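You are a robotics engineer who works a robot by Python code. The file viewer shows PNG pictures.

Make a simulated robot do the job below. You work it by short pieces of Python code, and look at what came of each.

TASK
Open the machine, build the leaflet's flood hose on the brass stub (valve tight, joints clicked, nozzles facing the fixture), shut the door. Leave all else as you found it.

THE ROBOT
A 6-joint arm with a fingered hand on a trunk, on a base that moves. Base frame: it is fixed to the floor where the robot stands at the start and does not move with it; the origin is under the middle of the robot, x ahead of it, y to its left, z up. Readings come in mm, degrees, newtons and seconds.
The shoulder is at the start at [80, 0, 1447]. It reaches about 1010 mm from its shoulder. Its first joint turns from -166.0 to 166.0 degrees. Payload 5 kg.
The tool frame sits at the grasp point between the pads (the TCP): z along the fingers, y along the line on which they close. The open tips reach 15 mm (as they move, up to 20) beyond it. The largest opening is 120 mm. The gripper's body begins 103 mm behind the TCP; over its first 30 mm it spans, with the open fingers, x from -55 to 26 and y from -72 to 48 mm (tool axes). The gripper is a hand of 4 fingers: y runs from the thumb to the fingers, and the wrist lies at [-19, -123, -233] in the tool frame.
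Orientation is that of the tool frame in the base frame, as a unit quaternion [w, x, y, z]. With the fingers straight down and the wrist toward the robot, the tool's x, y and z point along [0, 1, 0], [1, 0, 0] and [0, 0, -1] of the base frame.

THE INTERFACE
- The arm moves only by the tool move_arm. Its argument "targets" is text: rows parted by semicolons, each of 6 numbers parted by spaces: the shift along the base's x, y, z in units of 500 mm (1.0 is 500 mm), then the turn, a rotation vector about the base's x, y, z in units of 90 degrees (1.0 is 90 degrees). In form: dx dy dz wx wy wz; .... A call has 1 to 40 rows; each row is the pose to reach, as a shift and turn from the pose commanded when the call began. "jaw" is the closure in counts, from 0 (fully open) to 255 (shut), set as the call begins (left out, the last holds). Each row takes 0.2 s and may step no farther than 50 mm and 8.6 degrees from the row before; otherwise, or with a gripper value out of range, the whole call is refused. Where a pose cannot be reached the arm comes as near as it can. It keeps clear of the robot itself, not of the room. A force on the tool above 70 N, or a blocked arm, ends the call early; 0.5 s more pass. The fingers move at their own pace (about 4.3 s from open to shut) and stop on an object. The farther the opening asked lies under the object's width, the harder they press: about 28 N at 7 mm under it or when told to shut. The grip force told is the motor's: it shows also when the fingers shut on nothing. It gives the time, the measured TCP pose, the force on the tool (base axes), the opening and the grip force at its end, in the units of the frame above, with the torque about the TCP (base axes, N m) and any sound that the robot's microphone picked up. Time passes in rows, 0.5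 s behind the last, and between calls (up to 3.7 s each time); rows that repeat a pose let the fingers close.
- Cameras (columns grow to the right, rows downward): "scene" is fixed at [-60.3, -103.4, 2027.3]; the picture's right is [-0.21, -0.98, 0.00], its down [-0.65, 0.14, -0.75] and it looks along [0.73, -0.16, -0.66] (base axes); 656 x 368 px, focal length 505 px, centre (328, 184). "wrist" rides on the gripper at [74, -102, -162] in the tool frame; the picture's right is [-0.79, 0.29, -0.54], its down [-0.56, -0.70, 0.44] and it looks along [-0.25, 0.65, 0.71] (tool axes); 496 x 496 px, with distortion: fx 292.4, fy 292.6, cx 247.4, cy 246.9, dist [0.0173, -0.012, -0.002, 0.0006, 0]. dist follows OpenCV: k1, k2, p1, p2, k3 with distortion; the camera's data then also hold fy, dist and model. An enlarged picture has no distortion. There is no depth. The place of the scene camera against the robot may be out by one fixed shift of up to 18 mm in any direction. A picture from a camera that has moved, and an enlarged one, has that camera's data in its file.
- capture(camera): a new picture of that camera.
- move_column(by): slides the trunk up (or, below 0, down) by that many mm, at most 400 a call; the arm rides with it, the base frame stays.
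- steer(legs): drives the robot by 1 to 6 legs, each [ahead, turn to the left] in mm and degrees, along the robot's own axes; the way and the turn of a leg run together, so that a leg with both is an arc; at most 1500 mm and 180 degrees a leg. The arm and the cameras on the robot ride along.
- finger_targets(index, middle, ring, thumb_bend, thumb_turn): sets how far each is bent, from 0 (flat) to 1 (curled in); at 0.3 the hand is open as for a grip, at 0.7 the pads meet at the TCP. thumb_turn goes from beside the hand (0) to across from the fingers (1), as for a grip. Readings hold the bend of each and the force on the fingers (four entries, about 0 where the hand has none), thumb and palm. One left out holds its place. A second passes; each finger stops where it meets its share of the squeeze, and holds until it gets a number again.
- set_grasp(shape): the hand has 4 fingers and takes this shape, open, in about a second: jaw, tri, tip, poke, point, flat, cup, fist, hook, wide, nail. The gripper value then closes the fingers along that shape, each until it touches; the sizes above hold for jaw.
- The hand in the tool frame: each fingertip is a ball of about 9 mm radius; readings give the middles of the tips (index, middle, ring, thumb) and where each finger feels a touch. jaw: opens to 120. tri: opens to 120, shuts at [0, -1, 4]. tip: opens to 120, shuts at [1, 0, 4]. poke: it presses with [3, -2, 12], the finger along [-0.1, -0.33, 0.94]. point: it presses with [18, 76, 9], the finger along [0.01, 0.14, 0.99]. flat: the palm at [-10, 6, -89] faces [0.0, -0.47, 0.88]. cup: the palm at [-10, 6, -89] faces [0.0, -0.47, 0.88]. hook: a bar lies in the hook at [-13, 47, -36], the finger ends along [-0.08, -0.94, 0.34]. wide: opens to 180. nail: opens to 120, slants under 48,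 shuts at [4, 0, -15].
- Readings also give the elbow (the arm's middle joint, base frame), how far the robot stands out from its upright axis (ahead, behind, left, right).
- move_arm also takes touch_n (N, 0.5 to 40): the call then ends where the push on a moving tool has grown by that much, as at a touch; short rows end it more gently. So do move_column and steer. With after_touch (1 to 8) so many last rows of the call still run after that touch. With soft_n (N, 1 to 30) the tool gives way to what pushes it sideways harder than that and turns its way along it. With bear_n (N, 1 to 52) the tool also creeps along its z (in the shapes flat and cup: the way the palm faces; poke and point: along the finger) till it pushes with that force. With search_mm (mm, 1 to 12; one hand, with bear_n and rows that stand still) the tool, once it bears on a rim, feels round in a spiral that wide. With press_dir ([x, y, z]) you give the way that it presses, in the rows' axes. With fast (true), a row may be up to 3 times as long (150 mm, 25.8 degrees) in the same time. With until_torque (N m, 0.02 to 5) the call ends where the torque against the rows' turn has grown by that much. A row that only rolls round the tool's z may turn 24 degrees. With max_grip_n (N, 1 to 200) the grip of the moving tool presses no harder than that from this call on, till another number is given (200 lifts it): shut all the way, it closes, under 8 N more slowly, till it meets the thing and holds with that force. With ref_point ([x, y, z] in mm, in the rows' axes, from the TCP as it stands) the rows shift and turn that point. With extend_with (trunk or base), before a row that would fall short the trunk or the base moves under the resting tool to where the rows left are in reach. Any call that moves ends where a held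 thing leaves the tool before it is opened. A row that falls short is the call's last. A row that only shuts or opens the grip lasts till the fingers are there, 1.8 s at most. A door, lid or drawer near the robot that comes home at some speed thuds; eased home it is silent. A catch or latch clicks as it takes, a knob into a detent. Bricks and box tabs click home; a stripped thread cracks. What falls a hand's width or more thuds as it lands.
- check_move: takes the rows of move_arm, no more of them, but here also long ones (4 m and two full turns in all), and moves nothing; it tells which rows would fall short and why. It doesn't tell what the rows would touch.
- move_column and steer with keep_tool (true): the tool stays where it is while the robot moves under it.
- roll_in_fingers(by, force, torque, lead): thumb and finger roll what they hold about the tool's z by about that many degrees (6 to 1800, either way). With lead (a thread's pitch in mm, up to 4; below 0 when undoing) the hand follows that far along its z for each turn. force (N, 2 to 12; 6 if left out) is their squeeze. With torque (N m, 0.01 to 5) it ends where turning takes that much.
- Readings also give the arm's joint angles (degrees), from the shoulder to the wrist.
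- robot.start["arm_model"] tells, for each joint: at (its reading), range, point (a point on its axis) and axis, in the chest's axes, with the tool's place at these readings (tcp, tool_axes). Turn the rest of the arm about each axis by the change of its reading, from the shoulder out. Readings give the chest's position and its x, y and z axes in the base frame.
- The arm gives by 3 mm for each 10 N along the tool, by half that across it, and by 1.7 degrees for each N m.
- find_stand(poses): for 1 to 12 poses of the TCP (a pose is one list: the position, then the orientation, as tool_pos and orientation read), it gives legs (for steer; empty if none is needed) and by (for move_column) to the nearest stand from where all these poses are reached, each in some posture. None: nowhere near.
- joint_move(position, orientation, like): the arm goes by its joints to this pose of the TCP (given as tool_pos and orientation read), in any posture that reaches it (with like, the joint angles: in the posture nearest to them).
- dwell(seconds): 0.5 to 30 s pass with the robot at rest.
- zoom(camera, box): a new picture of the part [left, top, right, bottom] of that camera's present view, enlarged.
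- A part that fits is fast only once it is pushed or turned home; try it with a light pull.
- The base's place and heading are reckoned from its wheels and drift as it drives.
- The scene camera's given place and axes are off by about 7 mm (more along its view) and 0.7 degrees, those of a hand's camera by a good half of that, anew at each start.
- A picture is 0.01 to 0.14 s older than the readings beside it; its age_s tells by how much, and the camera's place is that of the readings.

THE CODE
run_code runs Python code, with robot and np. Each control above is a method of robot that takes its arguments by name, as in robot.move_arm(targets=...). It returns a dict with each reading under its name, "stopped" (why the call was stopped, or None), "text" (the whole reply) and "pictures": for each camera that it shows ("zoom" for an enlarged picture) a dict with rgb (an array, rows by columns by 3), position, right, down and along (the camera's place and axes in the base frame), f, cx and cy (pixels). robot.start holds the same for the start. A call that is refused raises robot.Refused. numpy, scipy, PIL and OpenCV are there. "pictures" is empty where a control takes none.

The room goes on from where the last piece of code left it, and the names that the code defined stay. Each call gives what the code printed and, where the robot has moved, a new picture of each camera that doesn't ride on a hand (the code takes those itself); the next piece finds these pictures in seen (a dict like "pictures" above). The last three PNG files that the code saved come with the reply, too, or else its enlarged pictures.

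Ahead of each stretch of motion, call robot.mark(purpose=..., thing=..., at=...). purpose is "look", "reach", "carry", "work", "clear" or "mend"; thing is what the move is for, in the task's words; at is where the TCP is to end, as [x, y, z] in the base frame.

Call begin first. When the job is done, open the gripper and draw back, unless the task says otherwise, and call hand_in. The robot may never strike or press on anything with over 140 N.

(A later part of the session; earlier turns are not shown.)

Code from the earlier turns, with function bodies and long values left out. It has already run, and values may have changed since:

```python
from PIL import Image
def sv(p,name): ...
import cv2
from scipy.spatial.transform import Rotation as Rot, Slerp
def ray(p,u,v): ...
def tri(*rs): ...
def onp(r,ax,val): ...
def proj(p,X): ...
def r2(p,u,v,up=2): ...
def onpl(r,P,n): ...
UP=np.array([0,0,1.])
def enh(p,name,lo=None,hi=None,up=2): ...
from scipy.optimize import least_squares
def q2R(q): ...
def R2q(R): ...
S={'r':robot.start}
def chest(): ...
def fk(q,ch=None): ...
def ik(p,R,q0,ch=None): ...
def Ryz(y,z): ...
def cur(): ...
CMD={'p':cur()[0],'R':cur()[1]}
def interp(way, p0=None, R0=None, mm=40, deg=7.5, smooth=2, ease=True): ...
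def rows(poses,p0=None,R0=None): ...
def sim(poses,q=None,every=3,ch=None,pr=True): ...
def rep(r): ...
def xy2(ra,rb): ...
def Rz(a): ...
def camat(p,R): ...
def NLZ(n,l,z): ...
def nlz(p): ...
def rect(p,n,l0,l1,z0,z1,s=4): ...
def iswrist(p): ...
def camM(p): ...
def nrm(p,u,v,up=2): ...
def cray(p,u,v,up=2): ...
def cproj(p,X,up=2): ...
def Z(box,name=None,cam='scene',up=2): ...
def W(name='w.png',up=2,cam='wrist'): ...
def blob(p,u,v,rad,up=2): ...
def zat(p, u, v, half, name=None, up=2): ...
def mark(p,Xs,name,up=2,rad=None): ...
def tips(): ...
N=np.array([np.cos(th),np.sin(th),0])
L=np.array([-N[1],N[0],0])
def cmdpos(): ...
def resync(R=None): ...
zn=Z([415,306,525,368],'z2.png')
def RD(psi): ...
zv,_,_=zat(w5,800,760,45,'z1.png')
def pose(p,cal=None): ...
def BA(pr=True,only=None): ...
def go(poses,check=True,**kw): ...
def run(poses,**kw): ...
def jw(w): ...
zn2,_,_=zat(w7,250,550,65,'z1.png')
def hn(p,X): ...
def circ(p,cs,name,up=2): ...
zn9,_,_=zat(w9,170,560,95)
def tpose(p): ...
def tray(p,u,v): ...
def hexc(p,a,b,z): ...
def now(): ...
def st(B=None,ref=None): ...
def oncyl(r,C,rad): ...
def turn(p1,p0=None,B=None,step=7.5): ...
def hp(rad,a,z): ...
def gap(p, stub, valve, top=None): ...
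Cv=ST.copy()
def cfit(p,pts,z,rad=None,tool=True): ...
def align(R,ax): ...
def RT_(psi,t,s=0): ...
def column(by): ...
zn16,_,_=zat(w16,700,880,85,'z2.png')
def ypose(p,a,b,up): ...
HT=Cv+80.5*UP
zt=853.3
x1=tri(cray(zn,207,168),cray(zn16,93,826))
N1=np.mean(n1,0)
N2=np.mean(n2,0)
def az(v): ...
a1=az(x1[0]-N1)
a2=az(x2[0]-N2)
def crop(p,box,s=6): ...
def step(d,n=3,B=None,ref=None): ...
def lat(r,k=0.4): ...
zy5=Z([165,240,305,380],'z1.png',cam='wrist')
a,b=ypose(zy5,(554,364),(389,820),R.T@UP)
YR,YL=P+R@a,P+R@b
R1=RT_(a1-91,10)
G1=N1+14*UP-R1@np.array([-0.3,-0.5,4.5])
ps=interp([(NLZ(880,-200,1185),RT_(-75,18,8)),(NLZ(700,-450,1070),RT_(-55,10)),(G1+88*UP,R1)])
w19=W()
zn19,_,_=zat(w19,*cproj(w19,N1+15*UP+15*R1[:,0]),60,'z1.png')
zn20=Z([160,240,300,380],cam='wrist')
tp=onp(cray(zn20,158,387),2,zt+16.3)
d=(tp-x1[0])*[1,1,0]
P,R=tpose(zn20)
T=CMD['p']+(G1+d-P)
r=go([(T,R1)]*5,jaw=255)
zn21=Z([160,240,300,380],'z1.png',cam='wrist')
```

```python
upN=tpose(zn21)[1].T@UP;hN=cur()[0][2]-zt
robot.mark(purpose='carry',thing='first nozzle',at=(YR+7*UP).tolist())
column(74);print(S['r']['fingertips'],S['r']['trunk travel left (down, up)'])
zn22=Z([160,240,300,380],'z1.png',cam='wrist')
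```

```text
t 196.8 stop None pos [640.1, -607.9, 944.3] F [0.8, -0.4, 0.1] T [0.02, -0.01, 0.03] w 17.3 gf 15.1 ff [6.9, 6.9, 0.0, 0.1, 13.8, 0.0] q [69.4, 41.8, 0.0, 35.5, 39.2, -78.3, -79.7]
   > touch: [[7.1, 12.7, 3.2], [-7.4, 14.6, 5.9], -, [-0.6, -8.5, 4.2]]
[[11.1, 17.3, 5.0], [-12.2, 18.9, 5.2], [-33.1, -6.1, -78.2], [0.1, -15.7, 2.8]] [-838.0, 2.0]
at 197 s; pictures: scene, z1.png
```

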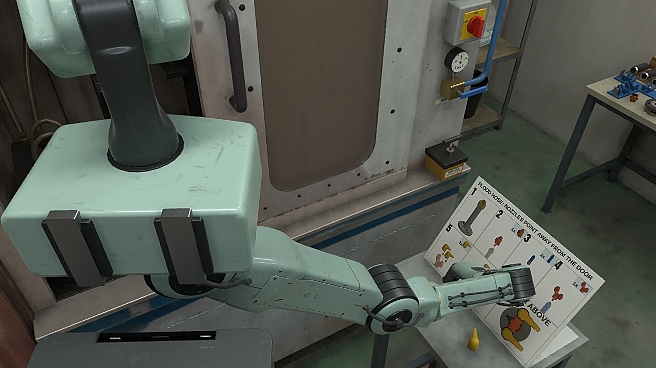

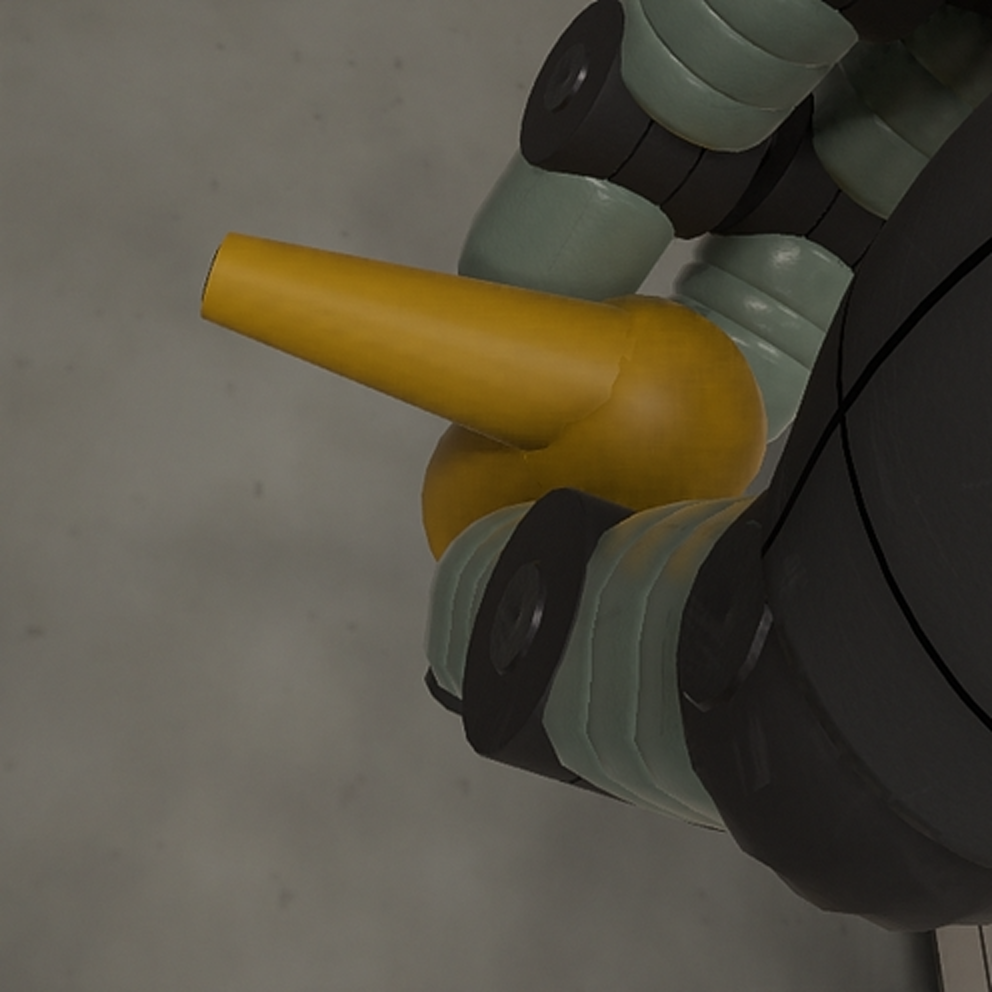

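```python
def nozpose(p,rim,tip,h):
    P,R=tpose(p);z=P[2]-h
    b=cfit(p,rim,z,12.5,False);t=onp(cray(p,*tip),2,z+16.2);print('len',np.linalg.norm((t-b)[:2]))
    return R.T@(b-P),Rz(-az(t-b))@R
Bn,RN=nozpose(zn21,[(423,500),(427,530),(437,557),(430,463),(448,430)],(215,278),hN);print(Bn,hN,az(RN[:,1]),nlz(RN[:,2]))
T=YR+22*UP-RN@Bn
ps=interp([(NLZ(720,-460,1080),RT_(-58,10)),(NLZ(880,-215,1195),RT_(-75,20,10)),(T,RN)]);sim(ps,every=4)
r=go(ps);print(r['fingertips']);st(Bn,YR)
zn23=Z([160,240,300,380],'z1.png',cam='wrist');print(cproj(zn23,YR),cproj(zn23,YL))
P,R=tpose(zn23);circ(zn23,[(YR-12.5*UP,12),(YL,5.3),(P+R@Bn,12.5)],'z2.png')
```

```text
len 40.6361931775234
[-2.38  0.16 17.66] 17.800000000000068 -92.99071787435722 [ 0.17 -0.02 -0.98]
0 [ 650. -585.  954.] q [ 68.  35.  50.  38. -83. -72.] dq15 el [ 454. -301. 1246.] wr [ 521. -630. 1180.] 
4 [ 712. -459.  999.] q [ 57.  13.  93.  33. -86. -42.] dq8 el [ 449. -161. 1171.] wr [ 576. -474. 1225.] 
8 [ 776. -327. 1047.] q [ 38.   0. 117.  18. -83.  -9.] dq9 el [ 428.  -73. 1152.] wr [ 641. -312. 1273.] 
12 [ 833. -194. 1097.] q [ 10.  -3. 129.  -7. -86.  26.] dq8 el [ 416.  -48. 1150.] wr [ 696. -150. 1318.] 
16 [ 875.  -56. 1153.] q [-20.   2. 131. -31. -96.  55.] dq7 el [ 450.  -34. 1153.] wr [ 721.   14. 1357.] 
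20 [ 944.   57. 1196.] q [ -37.   20.  114.  -47. -109.   71.] dq9 el [ 559.   35. 1190.] wr [ 804.  155. 1397.] 
23 [1034.   90. 1201.] q [ -34.   40.   83.  -43. -114.   82.] dq9 el [ 667.   75. 1271.] wr [ 946.  197. 1426.] 
t 202.2 stop None pos [1033.3, 88.5, 1200.1] F [-0.5, -0.2, 0.5] T [0.01, -0.02, -0.02] w 16.2 gf 21.8 ff [8.8, 9.7, 0.0, 0.0, 18.6, 0.0] q [-33.9, 39.7, 0.0, 83.2, -42.9, -113.8, 82.6]
   > touch: [[8.6, 11.2, 3.9], [-7.5, 14.2, 4.4], -, [-1.4, -9.5, 3.8]]
   > joints allow a turn about the tool's z of: [0.0, -190.0]
[[12.1, 16.7, 4.1], [-11.2, 18.8, 3.7], [-33.1, -6.1, -78.2], [0.1, -15.7, 2.8]]
off [-2.26 -1.43 21.79] [-0.98 -1.2  21.24] cmd [-0. -0. 22.] psi -93.5 z [ 0.17 -0.02 -0.98]
[443.52 588.94] [ 270.03 1127.11]
at 202 s; pictures: scene, z1.png, z2.png
```

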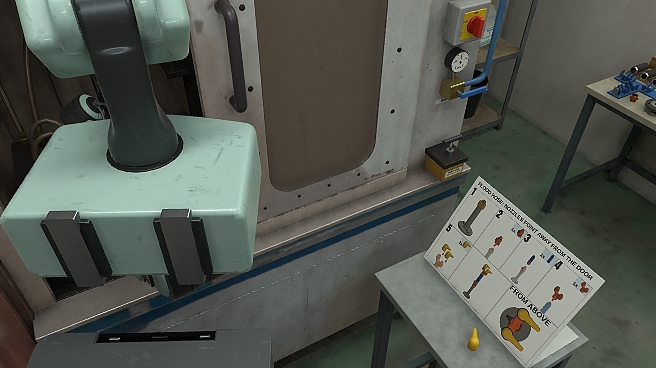

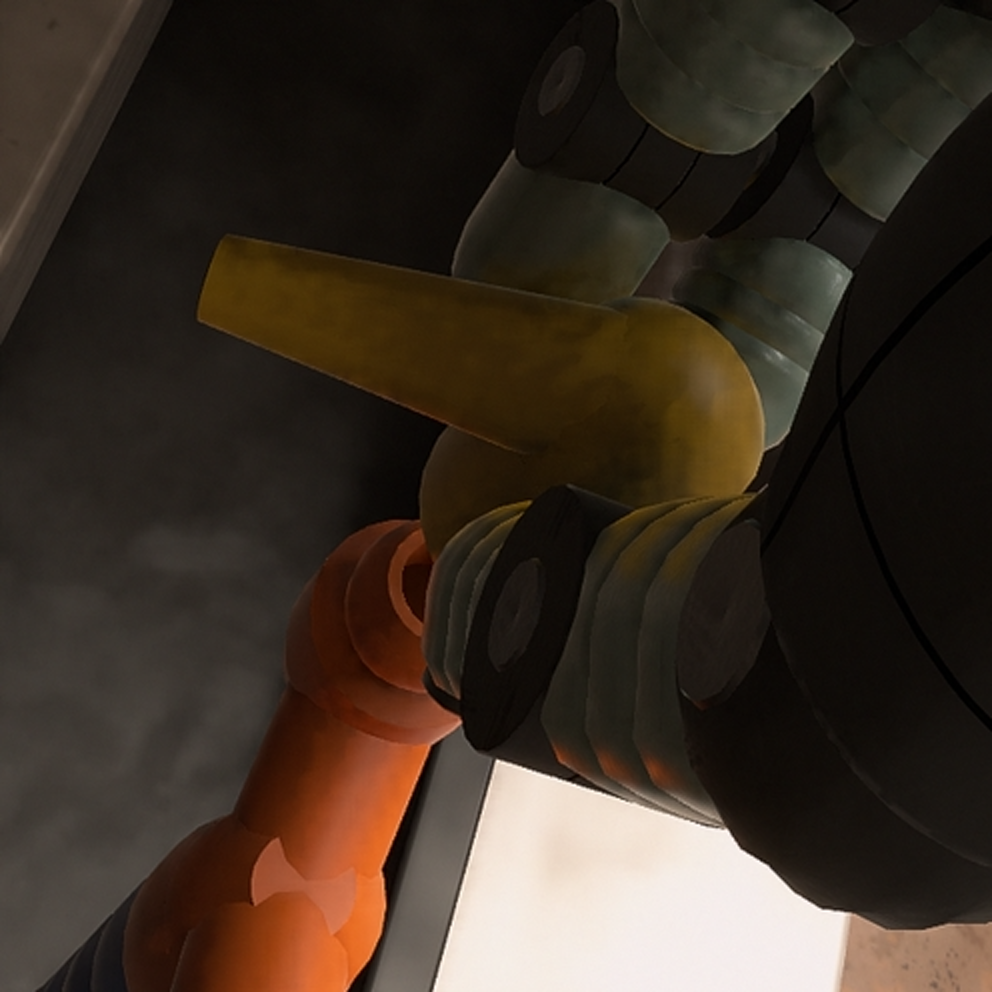

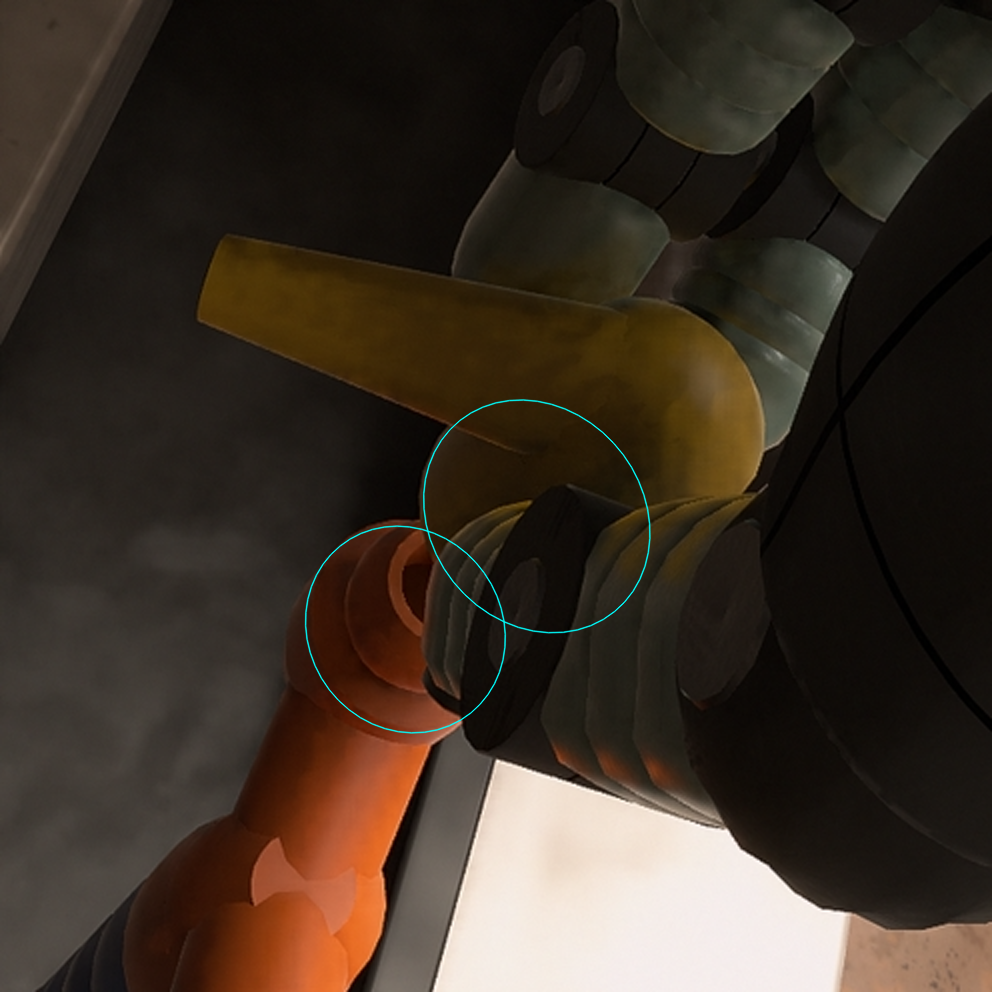

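```python
def ymask(p,seed):
    im=cv2.resize(p['rgb'],None,fx=2,fy=2,interpolation=cv2.INTER_CUBIC);h=cv2.cvtColor(im,cv2.COLOR_RGB2HSV)
    m=((h[...,0]>13)&(h[...,0]<30)&(h[...,1]>185)&(h[...,2]>35)).astype(np.uint8);m=cv2.morphologyEx(m,cv2.MORPH_OPEN,np.ones((3,3)))
    cs=cv2.findContours(m,cv2.RETR_EXTERNAL,cv2.CHAIN_APPROX_NONE)[0]
    return [c for c in cs if cv2.pointPolygonTest(c,seed,False)>0][0][::14,0]+0.5
ZK=np.array([0,4,9,18,26,31,34.])
def sil(o,D,sh):
    zs=np.linspace(0,sh[7],36);rr=np.interp(zs,np.r_[ZK[:-1],sh[7]],sh[:7])
    t=(zs[None]-o[2])/D[:,2:3];b=(np.hypot(o[0]+t*D[:,:1],o[1]+t*D[:,1:2])-rr).min(1)*0.85
    A=np.array([0,0,sh[8]]);B=np.array([sh[9],0,sh[10]]);ax=(B-A)/np.linalg.norm(B-A);ss=np.linspace(0,1,40);C=A+ss[:,None]*(B-A);rs=sh[11]+ss*(sh[12]-sh[11])
    dist=np.linalg.norm(np.cross((C-o)[None],D[:,None]),axis=2)-rs
    return np.minimum(b,dist.min(1))
def rays(p,uvs,tool=False):
    rr=[(tray if tool else cray)(p,*uv) for uv in uvs];return rr[0][0],np.array([x[1] for x in rr])
views=[(zn2,(450,780),(216,447),N2,a2),(zn9,(790,590),(671,374),N2,a2),(zn16,(280,580),(93,826),N1,a1),(zn,(390,150),(207,168),N1,a1),(zn,(700,450),(714,272),N2,a2),(zv,(330,410),(249,198),N2,a2)]
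data=[]
for p,seed,tip,C,a in views:
    c=ymask(p,seed);sc=p['f']*2/((C-p['position'])@p['along']);c=c[np.linalg.norm(c-tip,axis=1)>7*sc];data.append((rays(p,c),cray(p,*tip),C,a))
B0=np.c_[N,L,UP]
def fsh(x):
    sh=x[:13];res=[]
    for i,((o,D),tr,C,a) in enumerate(data):
        v=x[13+3*i:16+3*i];Rn=Rz(a+v[2])@B0;c=C+np.r_[v[:2],0]
        res.append(sil(Rn.T@(o-c),D@Rn,sh));res.append(2*np.cross(c+Rn@[sh[9],0,sh[10]]-tr[0],tr[1]));res.append(v*0.3)
    return np.concatenate(res)
s=least_squares(fsh,np.r_[12.3,13.2,13.5,12.8,11.5,9.5,6.5,35,24,42,16,8.5,4,np.zeros(18)],loss='soft_l1',f_scale=0.3);SH=s.x[:13];print(SH,s.x[13:],np.std(s.fun))
def nfit(p,uvs,tip,B,up,mid):
    o,D=rays(p,uvs,True);tr=tray(p,*tip);x0=np.array([1.,0,0]);x0-=up*(x0@up);x0/=np.linalg.norm(x0);R0=np.c_[x0,np.cross(up,x0),up]
    def f(v):
        Rn=R0@Rot.from_rotvec(np.radians(v[3:])).as_matrix();c=B+v[:3]
        return np.r_[sil(Rn.T@(o-c),D@Rn,SH)/0.2,np.cross(c+Rn@[SH[9],0,SH[10]]-tr[0],tr[1])/0.2,(v[:3]@up)/1.0,v[3:5]/5]
    s=least_squares(f,np.zeros(6),loss='soft_l1');Rn=R0@Rot.from_rotvec(np.radians(s.x[3:])).as_matrix();c=B+s.x[:3]
    print('base',c,'rot',s.x[3:],'at grip',c+13.5*Rn[:,2],'res',np.std(s.fun));return c,Rn
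c=ymask(zn22,(600,400));c=c[(np.linalg.norm(c-[216,276],axis=1)>75)&((c[:,1]<480)|(c[:,0]<438))]
Bn1,Rn1=nfit(zn22,c,(216,276),Bn,upN,None)
uv=[(300,250),(400,269),(500,286),(590,301),(650,298),(700,316),(740,355),(762,405),(762,455),(280,354),(360,388),(430,418),(440,438),(425,468),(419,500),(424,535)]
Bn2,Rn2=nfit(zn23,uv,(213,279),Bn,upN,None)
```

```text
[ 9.72  6.13 11.12 11.65 11.29 10.7   7.11 36.53 30.66 42.11 20.99  7.72
  3.71] [-0.12 -0.21  2.83 -0.82  1.72  2.36  1.81  1.5   0.26 -2.13  0.85  1.11
 -1.77  0.71  1.82  0.19  1.71  2.54] 1.4122654952599452
base [-1.78 -4.36 18.45] rot [ 5.77 -1.46  3.75] at grip [ 0.27 -2.88  5.19] res 2.833448105958342
base [ 0.88 -1.07 18.71] rot [-0.89 -7.98  9.38] at grip [ 1.35 -1.    5.22] res 1.6937958612208928
at 202 s; pictures: none, as the robot has not moved
```

```python
def ymask(p,seed,smin=120):
    im=cv2.resize(p['rgb'],None,fx=2,fy=2,interpolation=cv2.INTER_LINEAR);h=cv2.cvtColor(im,cv2.COLOR_RGB2HSV)
    m=((h[...,0]>12)&(h[...,0]<32)&(h[...,1]>smin)&(h[...,2]>25)).astype(np.uint8);m=cv2.morphologyEx(m,cv2.MORPH_OPEN,np.ones((5,5)))
    cs=cv2.findContours(m,cv2.RETR_EXTERNAL,cv2.CHAIN_APPROX_NONE)[0]
    return [c for c in cs if cv2.pointPolygonTest(c,seed,False)>0][0][::14,0]+0.5
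ims=[]
for p,seed,tip,C,a in views[:5]+[(zn22,(600,400),0,0,0)]:
    c=ymask(p,seed,150);im=cv2.resize(p['rgb'],None,fx=2,fy=2)
    for u in c: cv2.circle(im,(int(u[0]),int(u[1])),3,(255,0,255),-1)
    m=(c.max(0)+c.min(0))/2;h=int((c.max(0)-c.min(0)).max()/2+25);ims.append(cv2.resize(cv2.getRectSubPix(im,(2*h,2*h),tuple(map(float,m))),(400,400)))
Image.fromarray(np.vstack([np.hstack(ims[:3]),np.hstack(ims[3:])])).save('z1.png')
```

```text
at 202 s; pictures: z1.png
```

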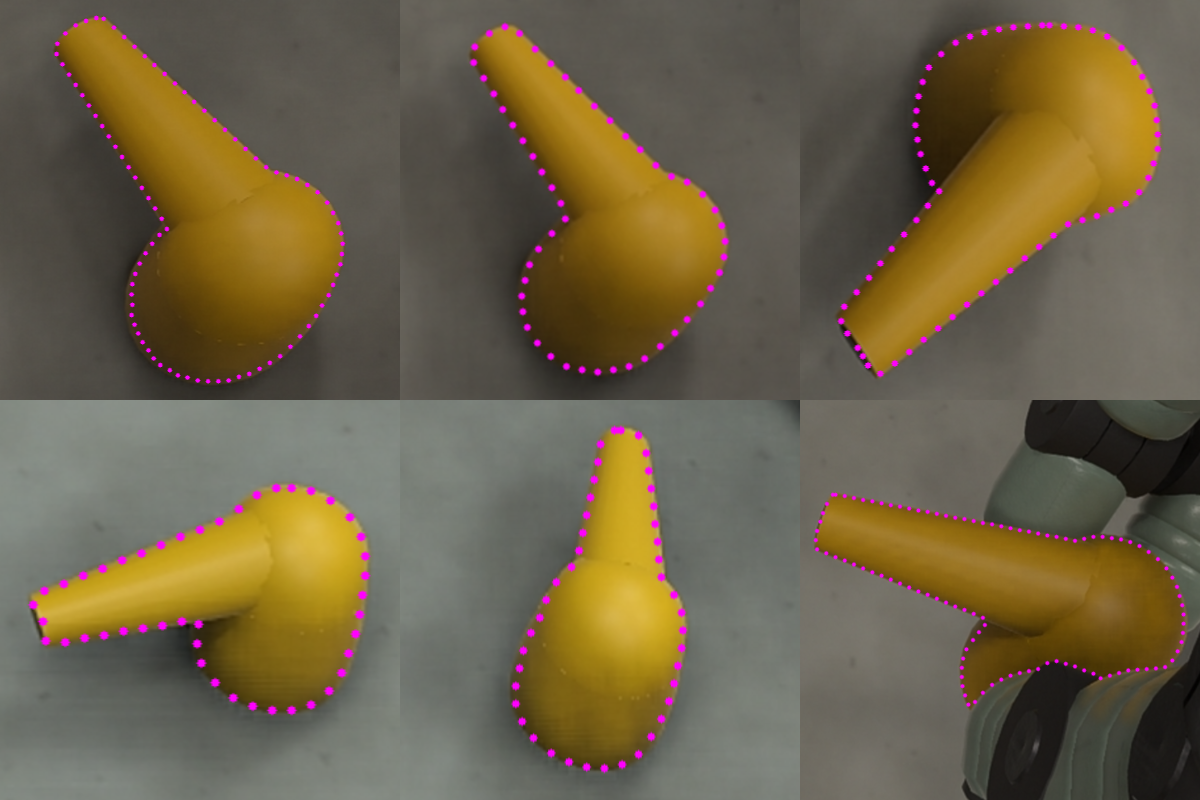

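```python
data=[]
for p,seed,tip,C,a in views:
    c=ymask(p,seed,110);sc=p['f']*2/((C-p['position'])@p['along']);c=c[np.linalg.norm(c-tip,axis=1)>7*sc];data.append((rays(p,c),cray(p,*tip),C,a))
x0=np.r_[12.3,13.2,13.5,12.8,11.5,9.5,6.5,35,24,42,16,8.5,4,np.zeros(18)]
s=least_squares(lambda x:np.r_[fsh(x),(x-x0)[:13]*0.3],x0,loss='soft_l1',f_scale=0.3);SH=s.x[:13];print(SH,s.x[13:],np.std(s.fun))
c=ymask(zn22,(600,400),120);c=c[(np.linalg.norm(c-[216,276],axis=1)>75)&((c[:,1]<480)|(c[:,0]<438))]
Bn1,Rn1=nfit(zn22,c,(216,276),Bn,upN,None)
Bn2,Rn2=nfit(zn23,uv,(213,279),Bn,upN,None)
```

```text
[12.39 13.08 13.08 12.44 11.76 10.45  6.28 33.17 27.9  42.22 18.21  8.57
  4.11] [ 0.11 -0.75  1.64 -0.94  0.49  1.77  0.84  0.4   0.26 -0.3  -0.15  1.42
 -0.1  -0.64  1.71  0.47 -0.69  2.46] 0.1693326430508413
base [-3.99  0.86 21.69] rot [ 3.59 -2.    4.28] at grip [-2.07  1.83  8.37] res 0.6521887589065071
base [-3.09  0.57 20.79] rot [ 2.05 -3.05  5.47] at grip [-1.42  1.21  7.41] res 0.8632544613562438
at 202 s; pictures: none, as the robot has not moved
```

```python
Bn=np.array([-3.0,0.3,20.0]);x0_=np.array([1.,0,0]);x0_-=upN*(x0_@upN);x0_/=np.linalg.norm(x0_)
Rn=np.c_[x0_,np.cross(upN,x0_),upN]@Rot.from_rotvec(np.radians([1.6,-1.4,4.6])).as_matrix();RN2=B0@Rn.T
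c=cfit(zn23,[(309,610),(313,650),(335,690),(370,718),(415,728),(450,722),(322,568),(350,535),(395,520)],YR[2]-12.5,12,False);print('ball',nlz(c-YR))
P,R=tpose(zn23);off=(P+R@Bn-c)*[1,1,0];print('rel',nlz(off))
C=CMD['p']+CMD['R']@Bn-off;C[2]=YR[2]+1.5;print(nlz(C-YR))
ps=interp([(C-RN2@Bn,RN2)],mm=7);sim(ps,every=1)
r=go(ps);st(Bn,YR)
zn24=Z([160,240,300,380],cam='wrist');P,R=tpose(zn24);circ(zn24,[(P+R@Bn,12.4),(np.r_[(P+R@Bn)[:2],YR[2]-12.5],12)],'z2.png')
```

```text
ball [ -0.16  -0.59 -12.5 ]
rel [-2.3  -0.99  0.  ]
[2.1  0.84 1.5 ]
0 [1034.   90. 1198.] q [ -34.   40.   83.  -43. -114.   82.] dq1 el [ 667.   76. 1272.] wr [ 948.  199. 1422.] 
1 [1035.   91. 1192.] q [ -34.   40.   81.  -44. -113.   83.] dq2 el [ 667.   78. 1273.] wr [ 951.  203. 1416.] 
2 [1036.   92. 1186.] q [ -35.   40.   79.  -44. -113.   84.] dq2 el [ 667.   79. 1274.] wr [ 954.  208. 1409.] 
3 [1036.   92. 1183.] q [ -35.   40.   79.  -44. -113.   85.] dq1 el [ 668.   80. 1274.] wr [ 956.  210. 1405.] 
t 203.5 stop None pos [1035.2, 92.2, 1183.3] F [0.3, -0.3, -0.5] T [-0.07, 0.02, -0.02] w 16.2 gf 22.4 ff [9.3, 10.1, 0.0, 0.1, 18.6, 0.0] q [-34.8, 40.2, 0.0, 78.6, -44.3, -112.7, 85.4]
   > touch: [[7.9, 11.2, 4.0], [-8.5, 14.0, 5.4], -, [-0.4, -9.8, 3.9]]
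   > joints allow a turn about the tool's z of: [0.0, -190.0]
off [1.29 1.02 2.68] [1.22 0.99 2.05] cmd [2.1  0.84 1.5 ] psi -94.9 z [ 0.15 -0.06 -0.99]
at 203 s; pictures: scene, z2.png
```

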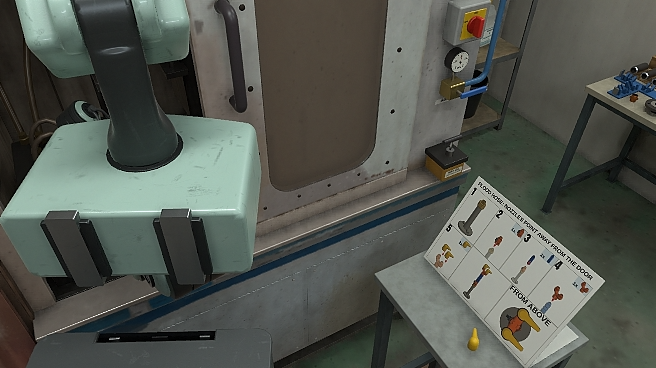

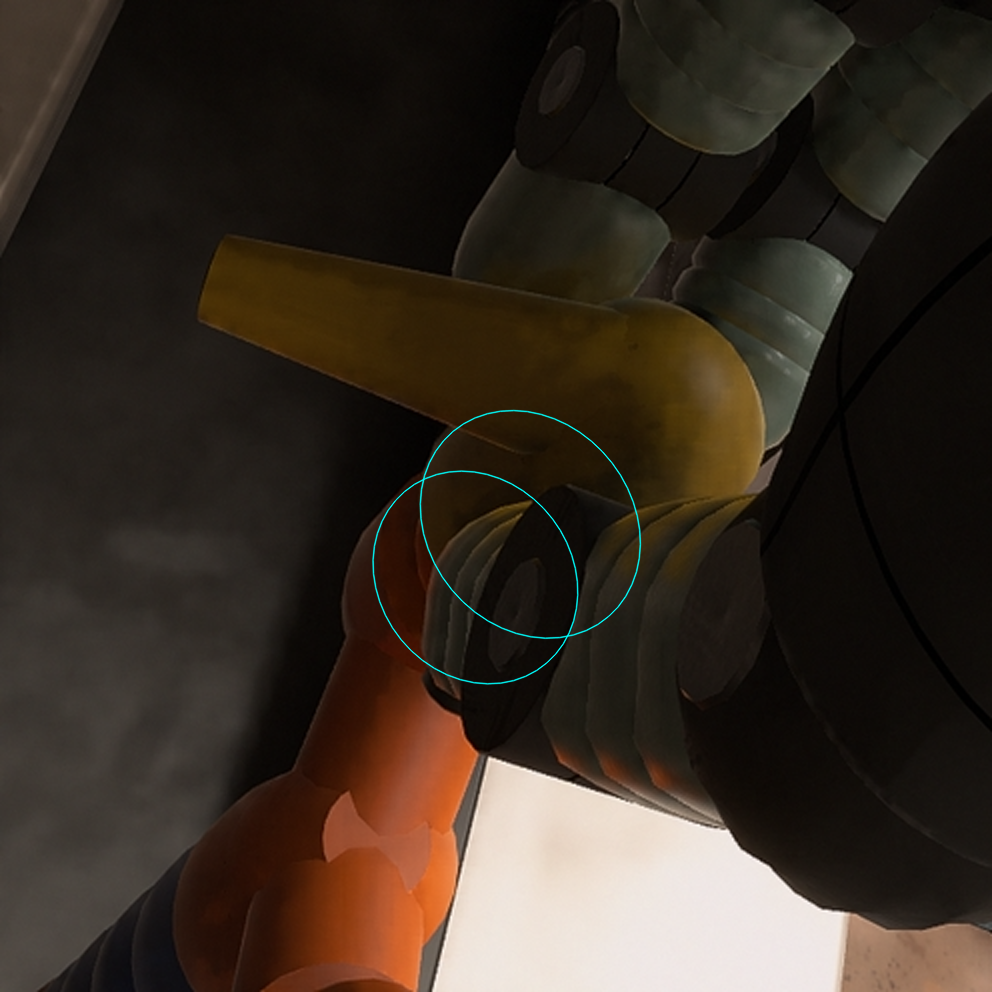

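```python
robot.mark(purpose='work',thing='first nozzle onto the Y piece',at=(YR-11*UP-RN2@Bn).tolist())
def step(d,n=3,B=None,ref=None,mm=3):
    T=CMD['p']+d;ps=interp([(T,CMD['R'])],mm=mm,ease=False)+[(T,CMD['R'])]*(n-1)
    r=robot.move_arm(targets=rows(ps));S['r']=r;CMD['p']=T
    print('cmd',nlz(T+CMD['R']@B-ref),'meas',nlz(cur()[0]+cur()[1]@B-ref),'F',nlz(np.array(r['mean force'])),'T',r['ft_torque'],r.get('heard'),r['stopped']);return r
r=step(-9*UP-0.4*L,3,Bn,YR)
for i in range(6):
    if r['mean force'][2]>13 or (r['mean force'][2]>4 and (cur()[0]+cur()[1]@Bn-YR)[2]>-6): break
    r=step(-3*UP+lat(r),3,Bn,YR)
    if r.get('heard'): break
zn24=Z([130,230,330,430],'z1.png',cam='wrist')
```

```text
cmd [ 2.1   0.44 -7.5 ] meas [ 1.97  0.36 -8.75] F [-0.56 -0.4   0.29] T [-0.02, -0.02, 0.03] None None
cmd [  1.87   0.28 -10.5 ] meas [  1.65   0.66 -10.95] F [-0.5  -0.1  -0.89] T [-0.04, -0.02, 0.02] None None
cmd [  1.67   0.24 -13.5 ] meas [  1.68   1.27 -11.65] F [-0.15 -0.43  2.22] T [-0.01, -0.01, -0.02] None None
cmd [  1.61   0.07 -16.5 ] meas [  1.06  -0.11 -13.25] F [ 0.54 -0.34  5.44] T [0.05, 0.03, -0.01] snap, pop None
at 208 s; pictures: scene, z1.png
```

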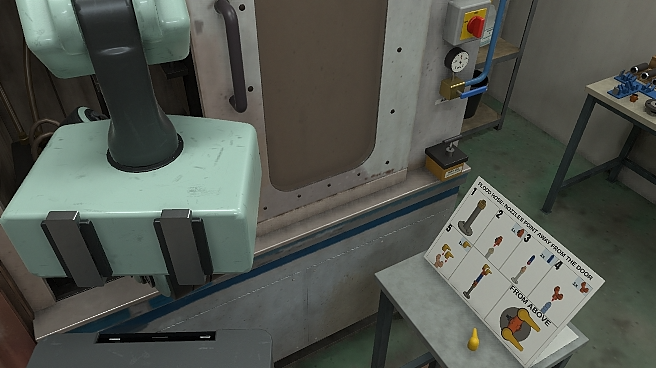

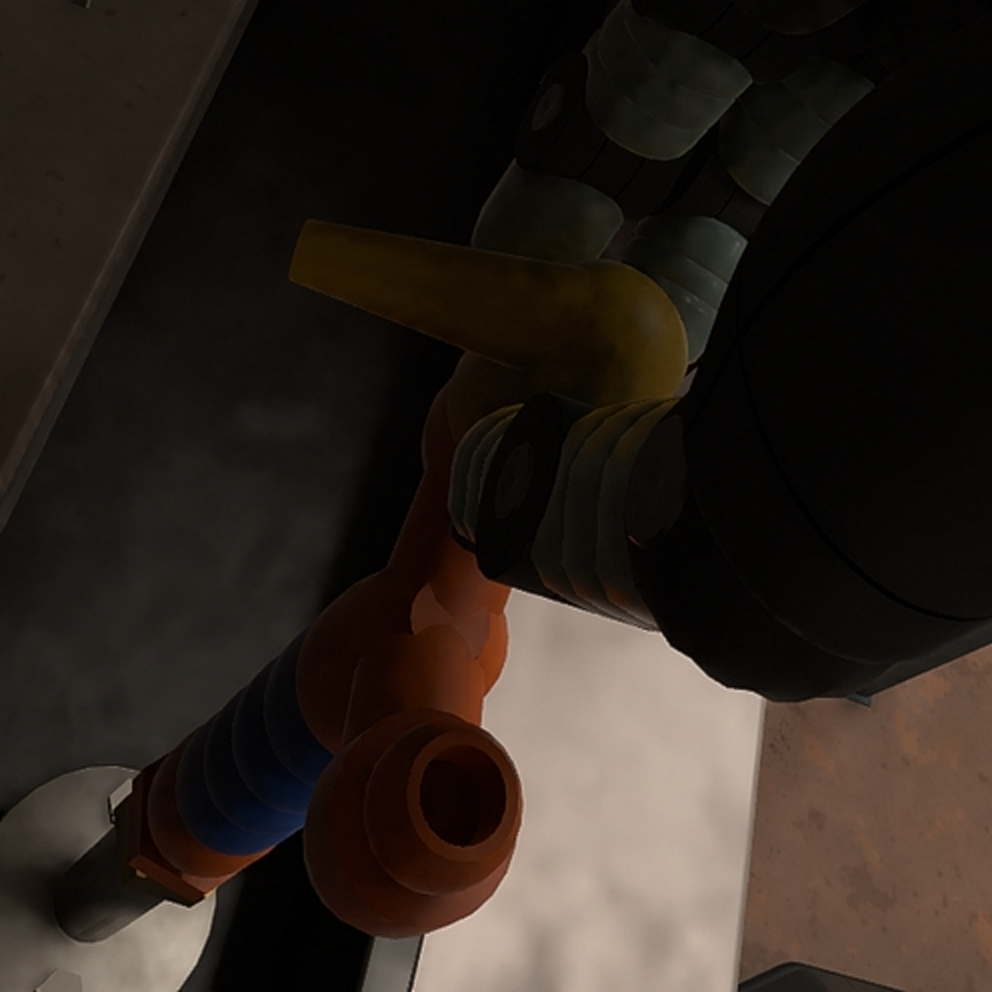

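```python
for i in range(4):
    r=step(-1.7*UP+lat(r),3,Bn,YR)
    if r.get('heard') or r['mean force'][2]>13: break
def ZG(box,name,g=0.6):
    p=Z(box,cam='wrist');im=(255*(p['rgb']/255.)**g).astype(np.uint8);Image.fromarray(cv2.resize(im,None,fx=2,fy=2,interpolation=cv2.INTER_CUBIC)).save(name);return p
zn25=ZG([130,230,330,430],'z1.png');print(r['text'][-200:])
```

```text
cmd [  1.83  -0.06 -18.2 ] meas [  1.04  -0.31 -13.55] F [ 0.5  -0.95  7.56] T [-0.01, 0.05, -0.03] None None
cmd [  2.03  -0.45 -19.9 ] meas [  1.31  -0.59 -13.75] F [ 0.01 -1.11 10.43] T [0.02, 0.09, -0.04] None None
cmd [  2.03  -0.89 -21.6 ] meas [  2.17  -2.41 -15.05] F [-0.18 -1.04 11.94] T [0.03, 0.01, -0.02] None None
cmd [  1.96  -1.31 -23.3 ] meas [  2.22  -2.95 -15.05] F [ 0.17 -1.04 14.34] T [0.05, 0.02, -0.01] None None
eading: [322.7, -25.6, -10.3]
stands out: [721.0, 296.0, 408.0, 338.0]
chest position: [320.4, -28.7, 1561.3]
chest axes: [[0.9835, -0.1812, 0.0012], [0.1812, 0.9835, 0.0005], [-0.0013, -0.0003, 1.0]]
at 211 s; pictures: scene, z1.png
```

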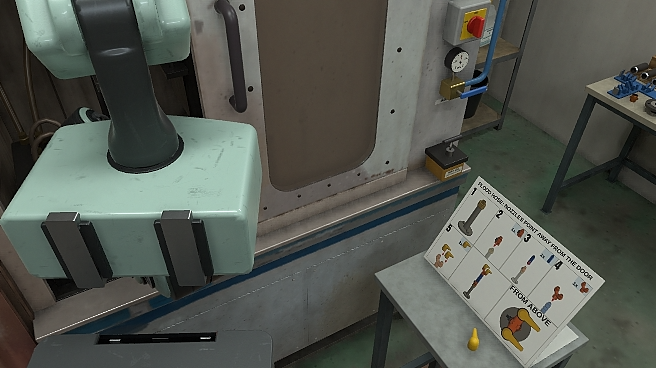

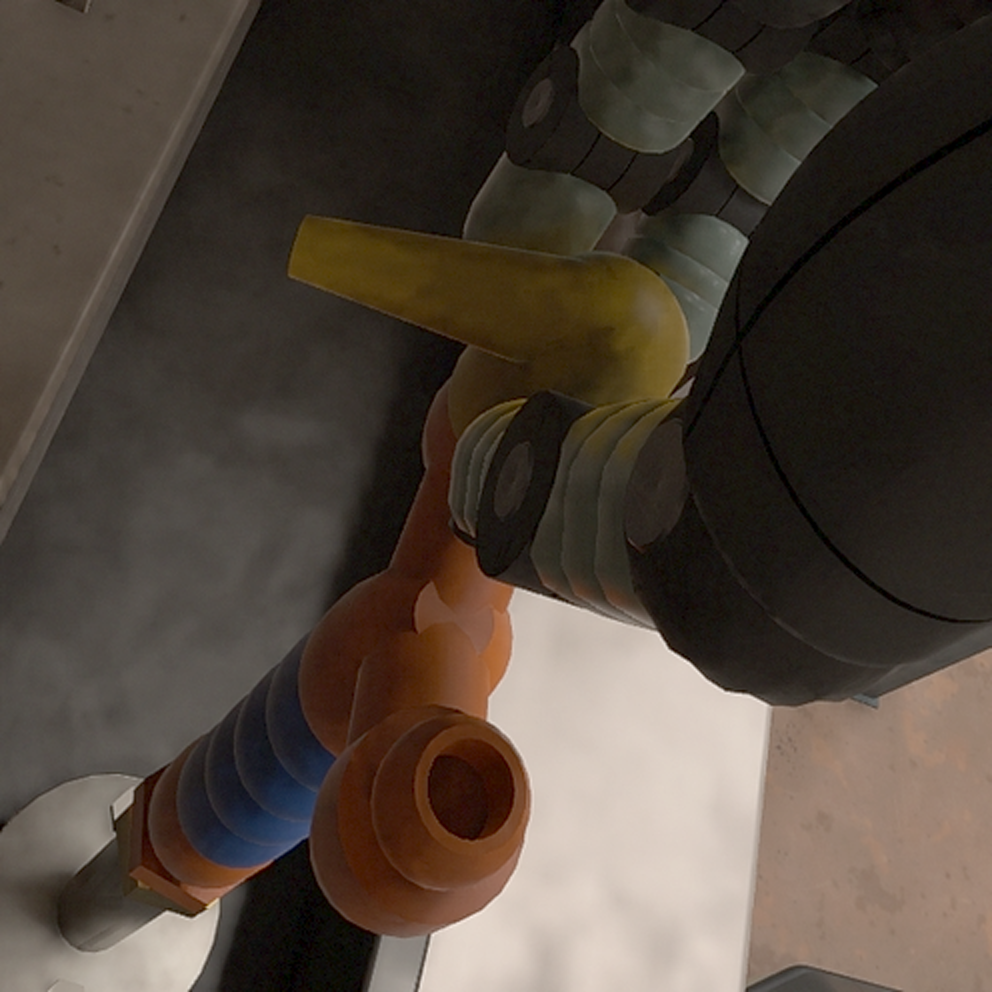

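```python
r=step(5*UP+1.0*L,3,Bn,YR)
for i in range(8):
    fz=r['mean force'][2]
    if fz<-1.5 or (CMD['p']+CMD['R']@Bn-YR)[2]>-8.5: break
    r=step(min(3.5,max(1.0,(fz+1)/2.5))*UP+lat(r,0.5),3,Bn,YR)
    if r.get('heard'): break
zn26=ZG([130,230,330,430],'z1.png')
```

```text
cmd [  1.96  -0.31 -18.3 ] meas [  0.98  -1.01 -13.55] F [-0.18 -1.02  7.99] T [0.01, 0.04, -0.03] None None
cmd [  1.87  -0.82 -14.8 ] meas [  1.1   -1.24 -13.25] F [-0.33  0.14  2.65] T [0.04, 0.06, 0.0] None None
cmd [  1.71  -0.75 -13.34] meas [  2.08  -1.43 -14.65] F [-0.07  0.18  0.52] T [0.03, 0.05, -0.03] None None
cmd [  1.67  -0.66 -12.34] meas [  2.6   -0.06 -12.35] F [-0.29 -0.27 -0.14] T [-0.03, 0.01, 0.02] None None
cmd [  1.53  -0.79 -11.34] meas [ 1.1   0.54 -9.95] F [-0.58  0.06 -0.42] T [0.02, 0.02, 0.01] None None
cmd [  1.24  -0.76 -10.34] meas [ 0.35  0.45 -8.65] F [-0.27  0.24 -0.53] T [0.02, 0.03, 0.04] None None
cmd [ 1.1  -0.64 -9.34] meas [ 0.44  0.42 -8.75] F [-0.49  0.67 -0.86] T [0.01, 0.07, 0.01] None None
cmd [ 0.86 -0.31 -8.34] meas [-0.58 -1.26 -8.45] F [-0.55  0.19 -0.59] T [0.05, 0.04, 0.01] None None
at 217 s; pictures: scene, z1.png
```

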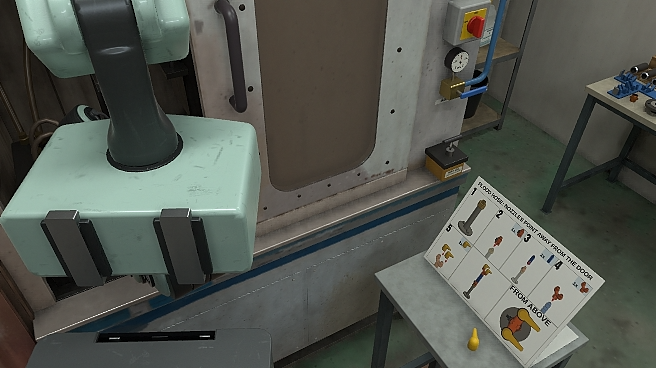

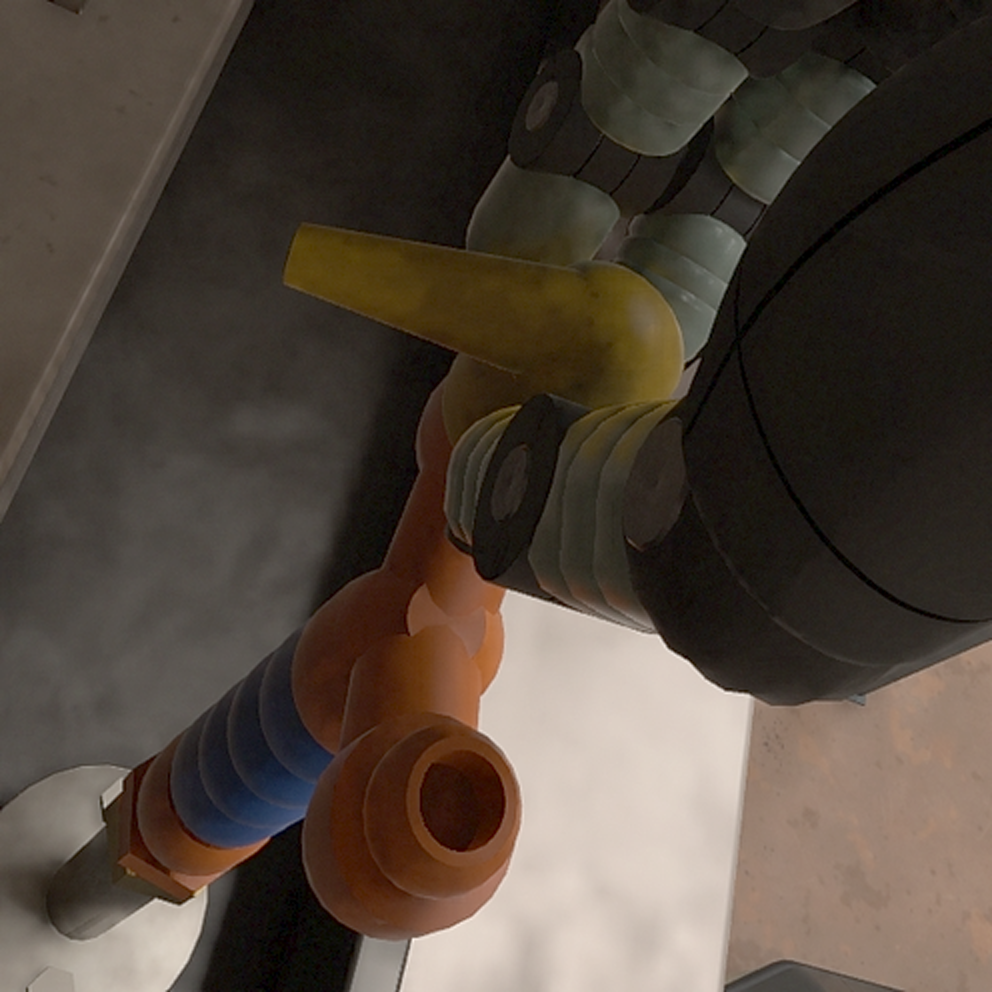

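```python
robot.mark(purpose='mend',thing='blue hose onto the valve',at=(YR-13*UP-RN2@Bn).tolist())
r=step(-6.5*UP+0.7*L+0.6*N,3,Bn,YR)
for i in range(5):
    f=np.array(r['mean force']);fz=f[2]
    if r.get('heard') or fz>14: break
    e=(f+0.2*(fz+3)*L)*[1,1,0]
    r=step(-2.0*UP+np.clip(0.5*e,-1.2,1.2),3,Bn,YR)
zn26=ZG([130,230,330,430],'z1.png')
```

```text
cmd [  1.46   0.39 -14.84] meas [  2.78  -1.14 -13.25] F [ 0.04 -1.05  3.82] T [-0.02, 0.06, 0.03] None None
cmd [  1.48   0.55 -16.84] meas [  3.23  -1.16 -13.45] F [-0.   -0.56  5.17] T [-0.01, 0.08, 0.01] None None
cmd [  1.48   1.08 -18.84] meas [  3.16  -1.08 -13.65] F [-0.18 -1.56  8.62] T [-0.05, 0.07, 0.0] None None
cmd [  1.39   1.46 -20.84] meas [  1.34  -0.33 -13.75] F [ 0.   -2.47 11.85] T [-0.05, 0.06, 0.01] None None
cmd [  1.39   1.71 -22.84] meas [  1.61  -0.57 -14.05] F [-0.24 -2.4  14.9 ] T [-0.04, 0.06, -0.01] None None
at 221 s; pictures: scene, z1.png
```

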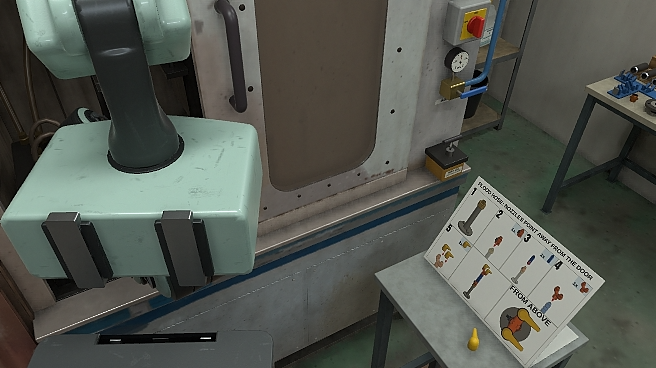

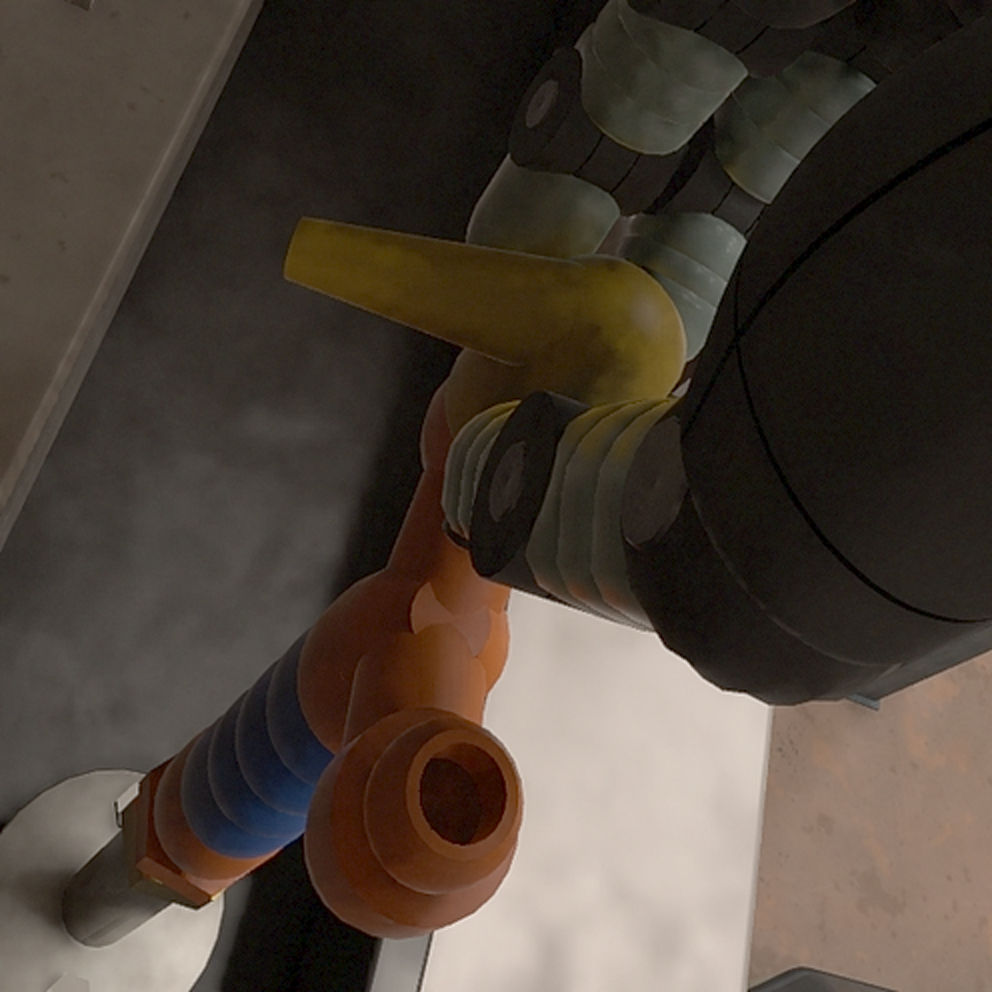

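```python
C=YR+NLZ(1.2,0.0,2.5)
r=go(interp([(YR+NLZ(1.3,0,-12)-RN2@Bn,RN2),(C-RN2@Bn,RN2)],mm=4,ease=False,smooth=0)+[(C-RN2@Bn,RN2)]*2);st(Bn,YR)
zq=ZG([140,345,224,429],'z1.png');P,R=tpose(zq)
print(cproj(zq,Cv),cproj(zq,Cv-12.5*UP))
```

```text
t 222.8 stop None pos [1034.9, 91.1, 1183.8] F [0.7, -0.7, -0.3] T [-0.03, -0.01, 0.0] w 17.9 gf 22.4 ff [10.6, 11.9, 0.0, 0.0, 20.1, 0.0] q [-34.8, 40.1, 0.0, 78.8, -44.3, -112.8, 85.3]
   > mean force: [0.62, 0.03, -0.3]
   > touch: [[8.2, 9.9, 2.8], [-8.2, 12.6, 5.9], -, [-0.1, -9.1, 4.1]]
   > joints allow a turn about the tool's z of: [0.0, -190.0]
off [ 1.7  -0.53  2.08] [0.62 0.02 2.55] cmd [ 1.2 -0.   2.5] psi -95.0 z [ 0.15 -0.06 -0.99]
[467.14 519.03] [429.28 548.23]
at 223 s; pictures: scene, z1.png
```

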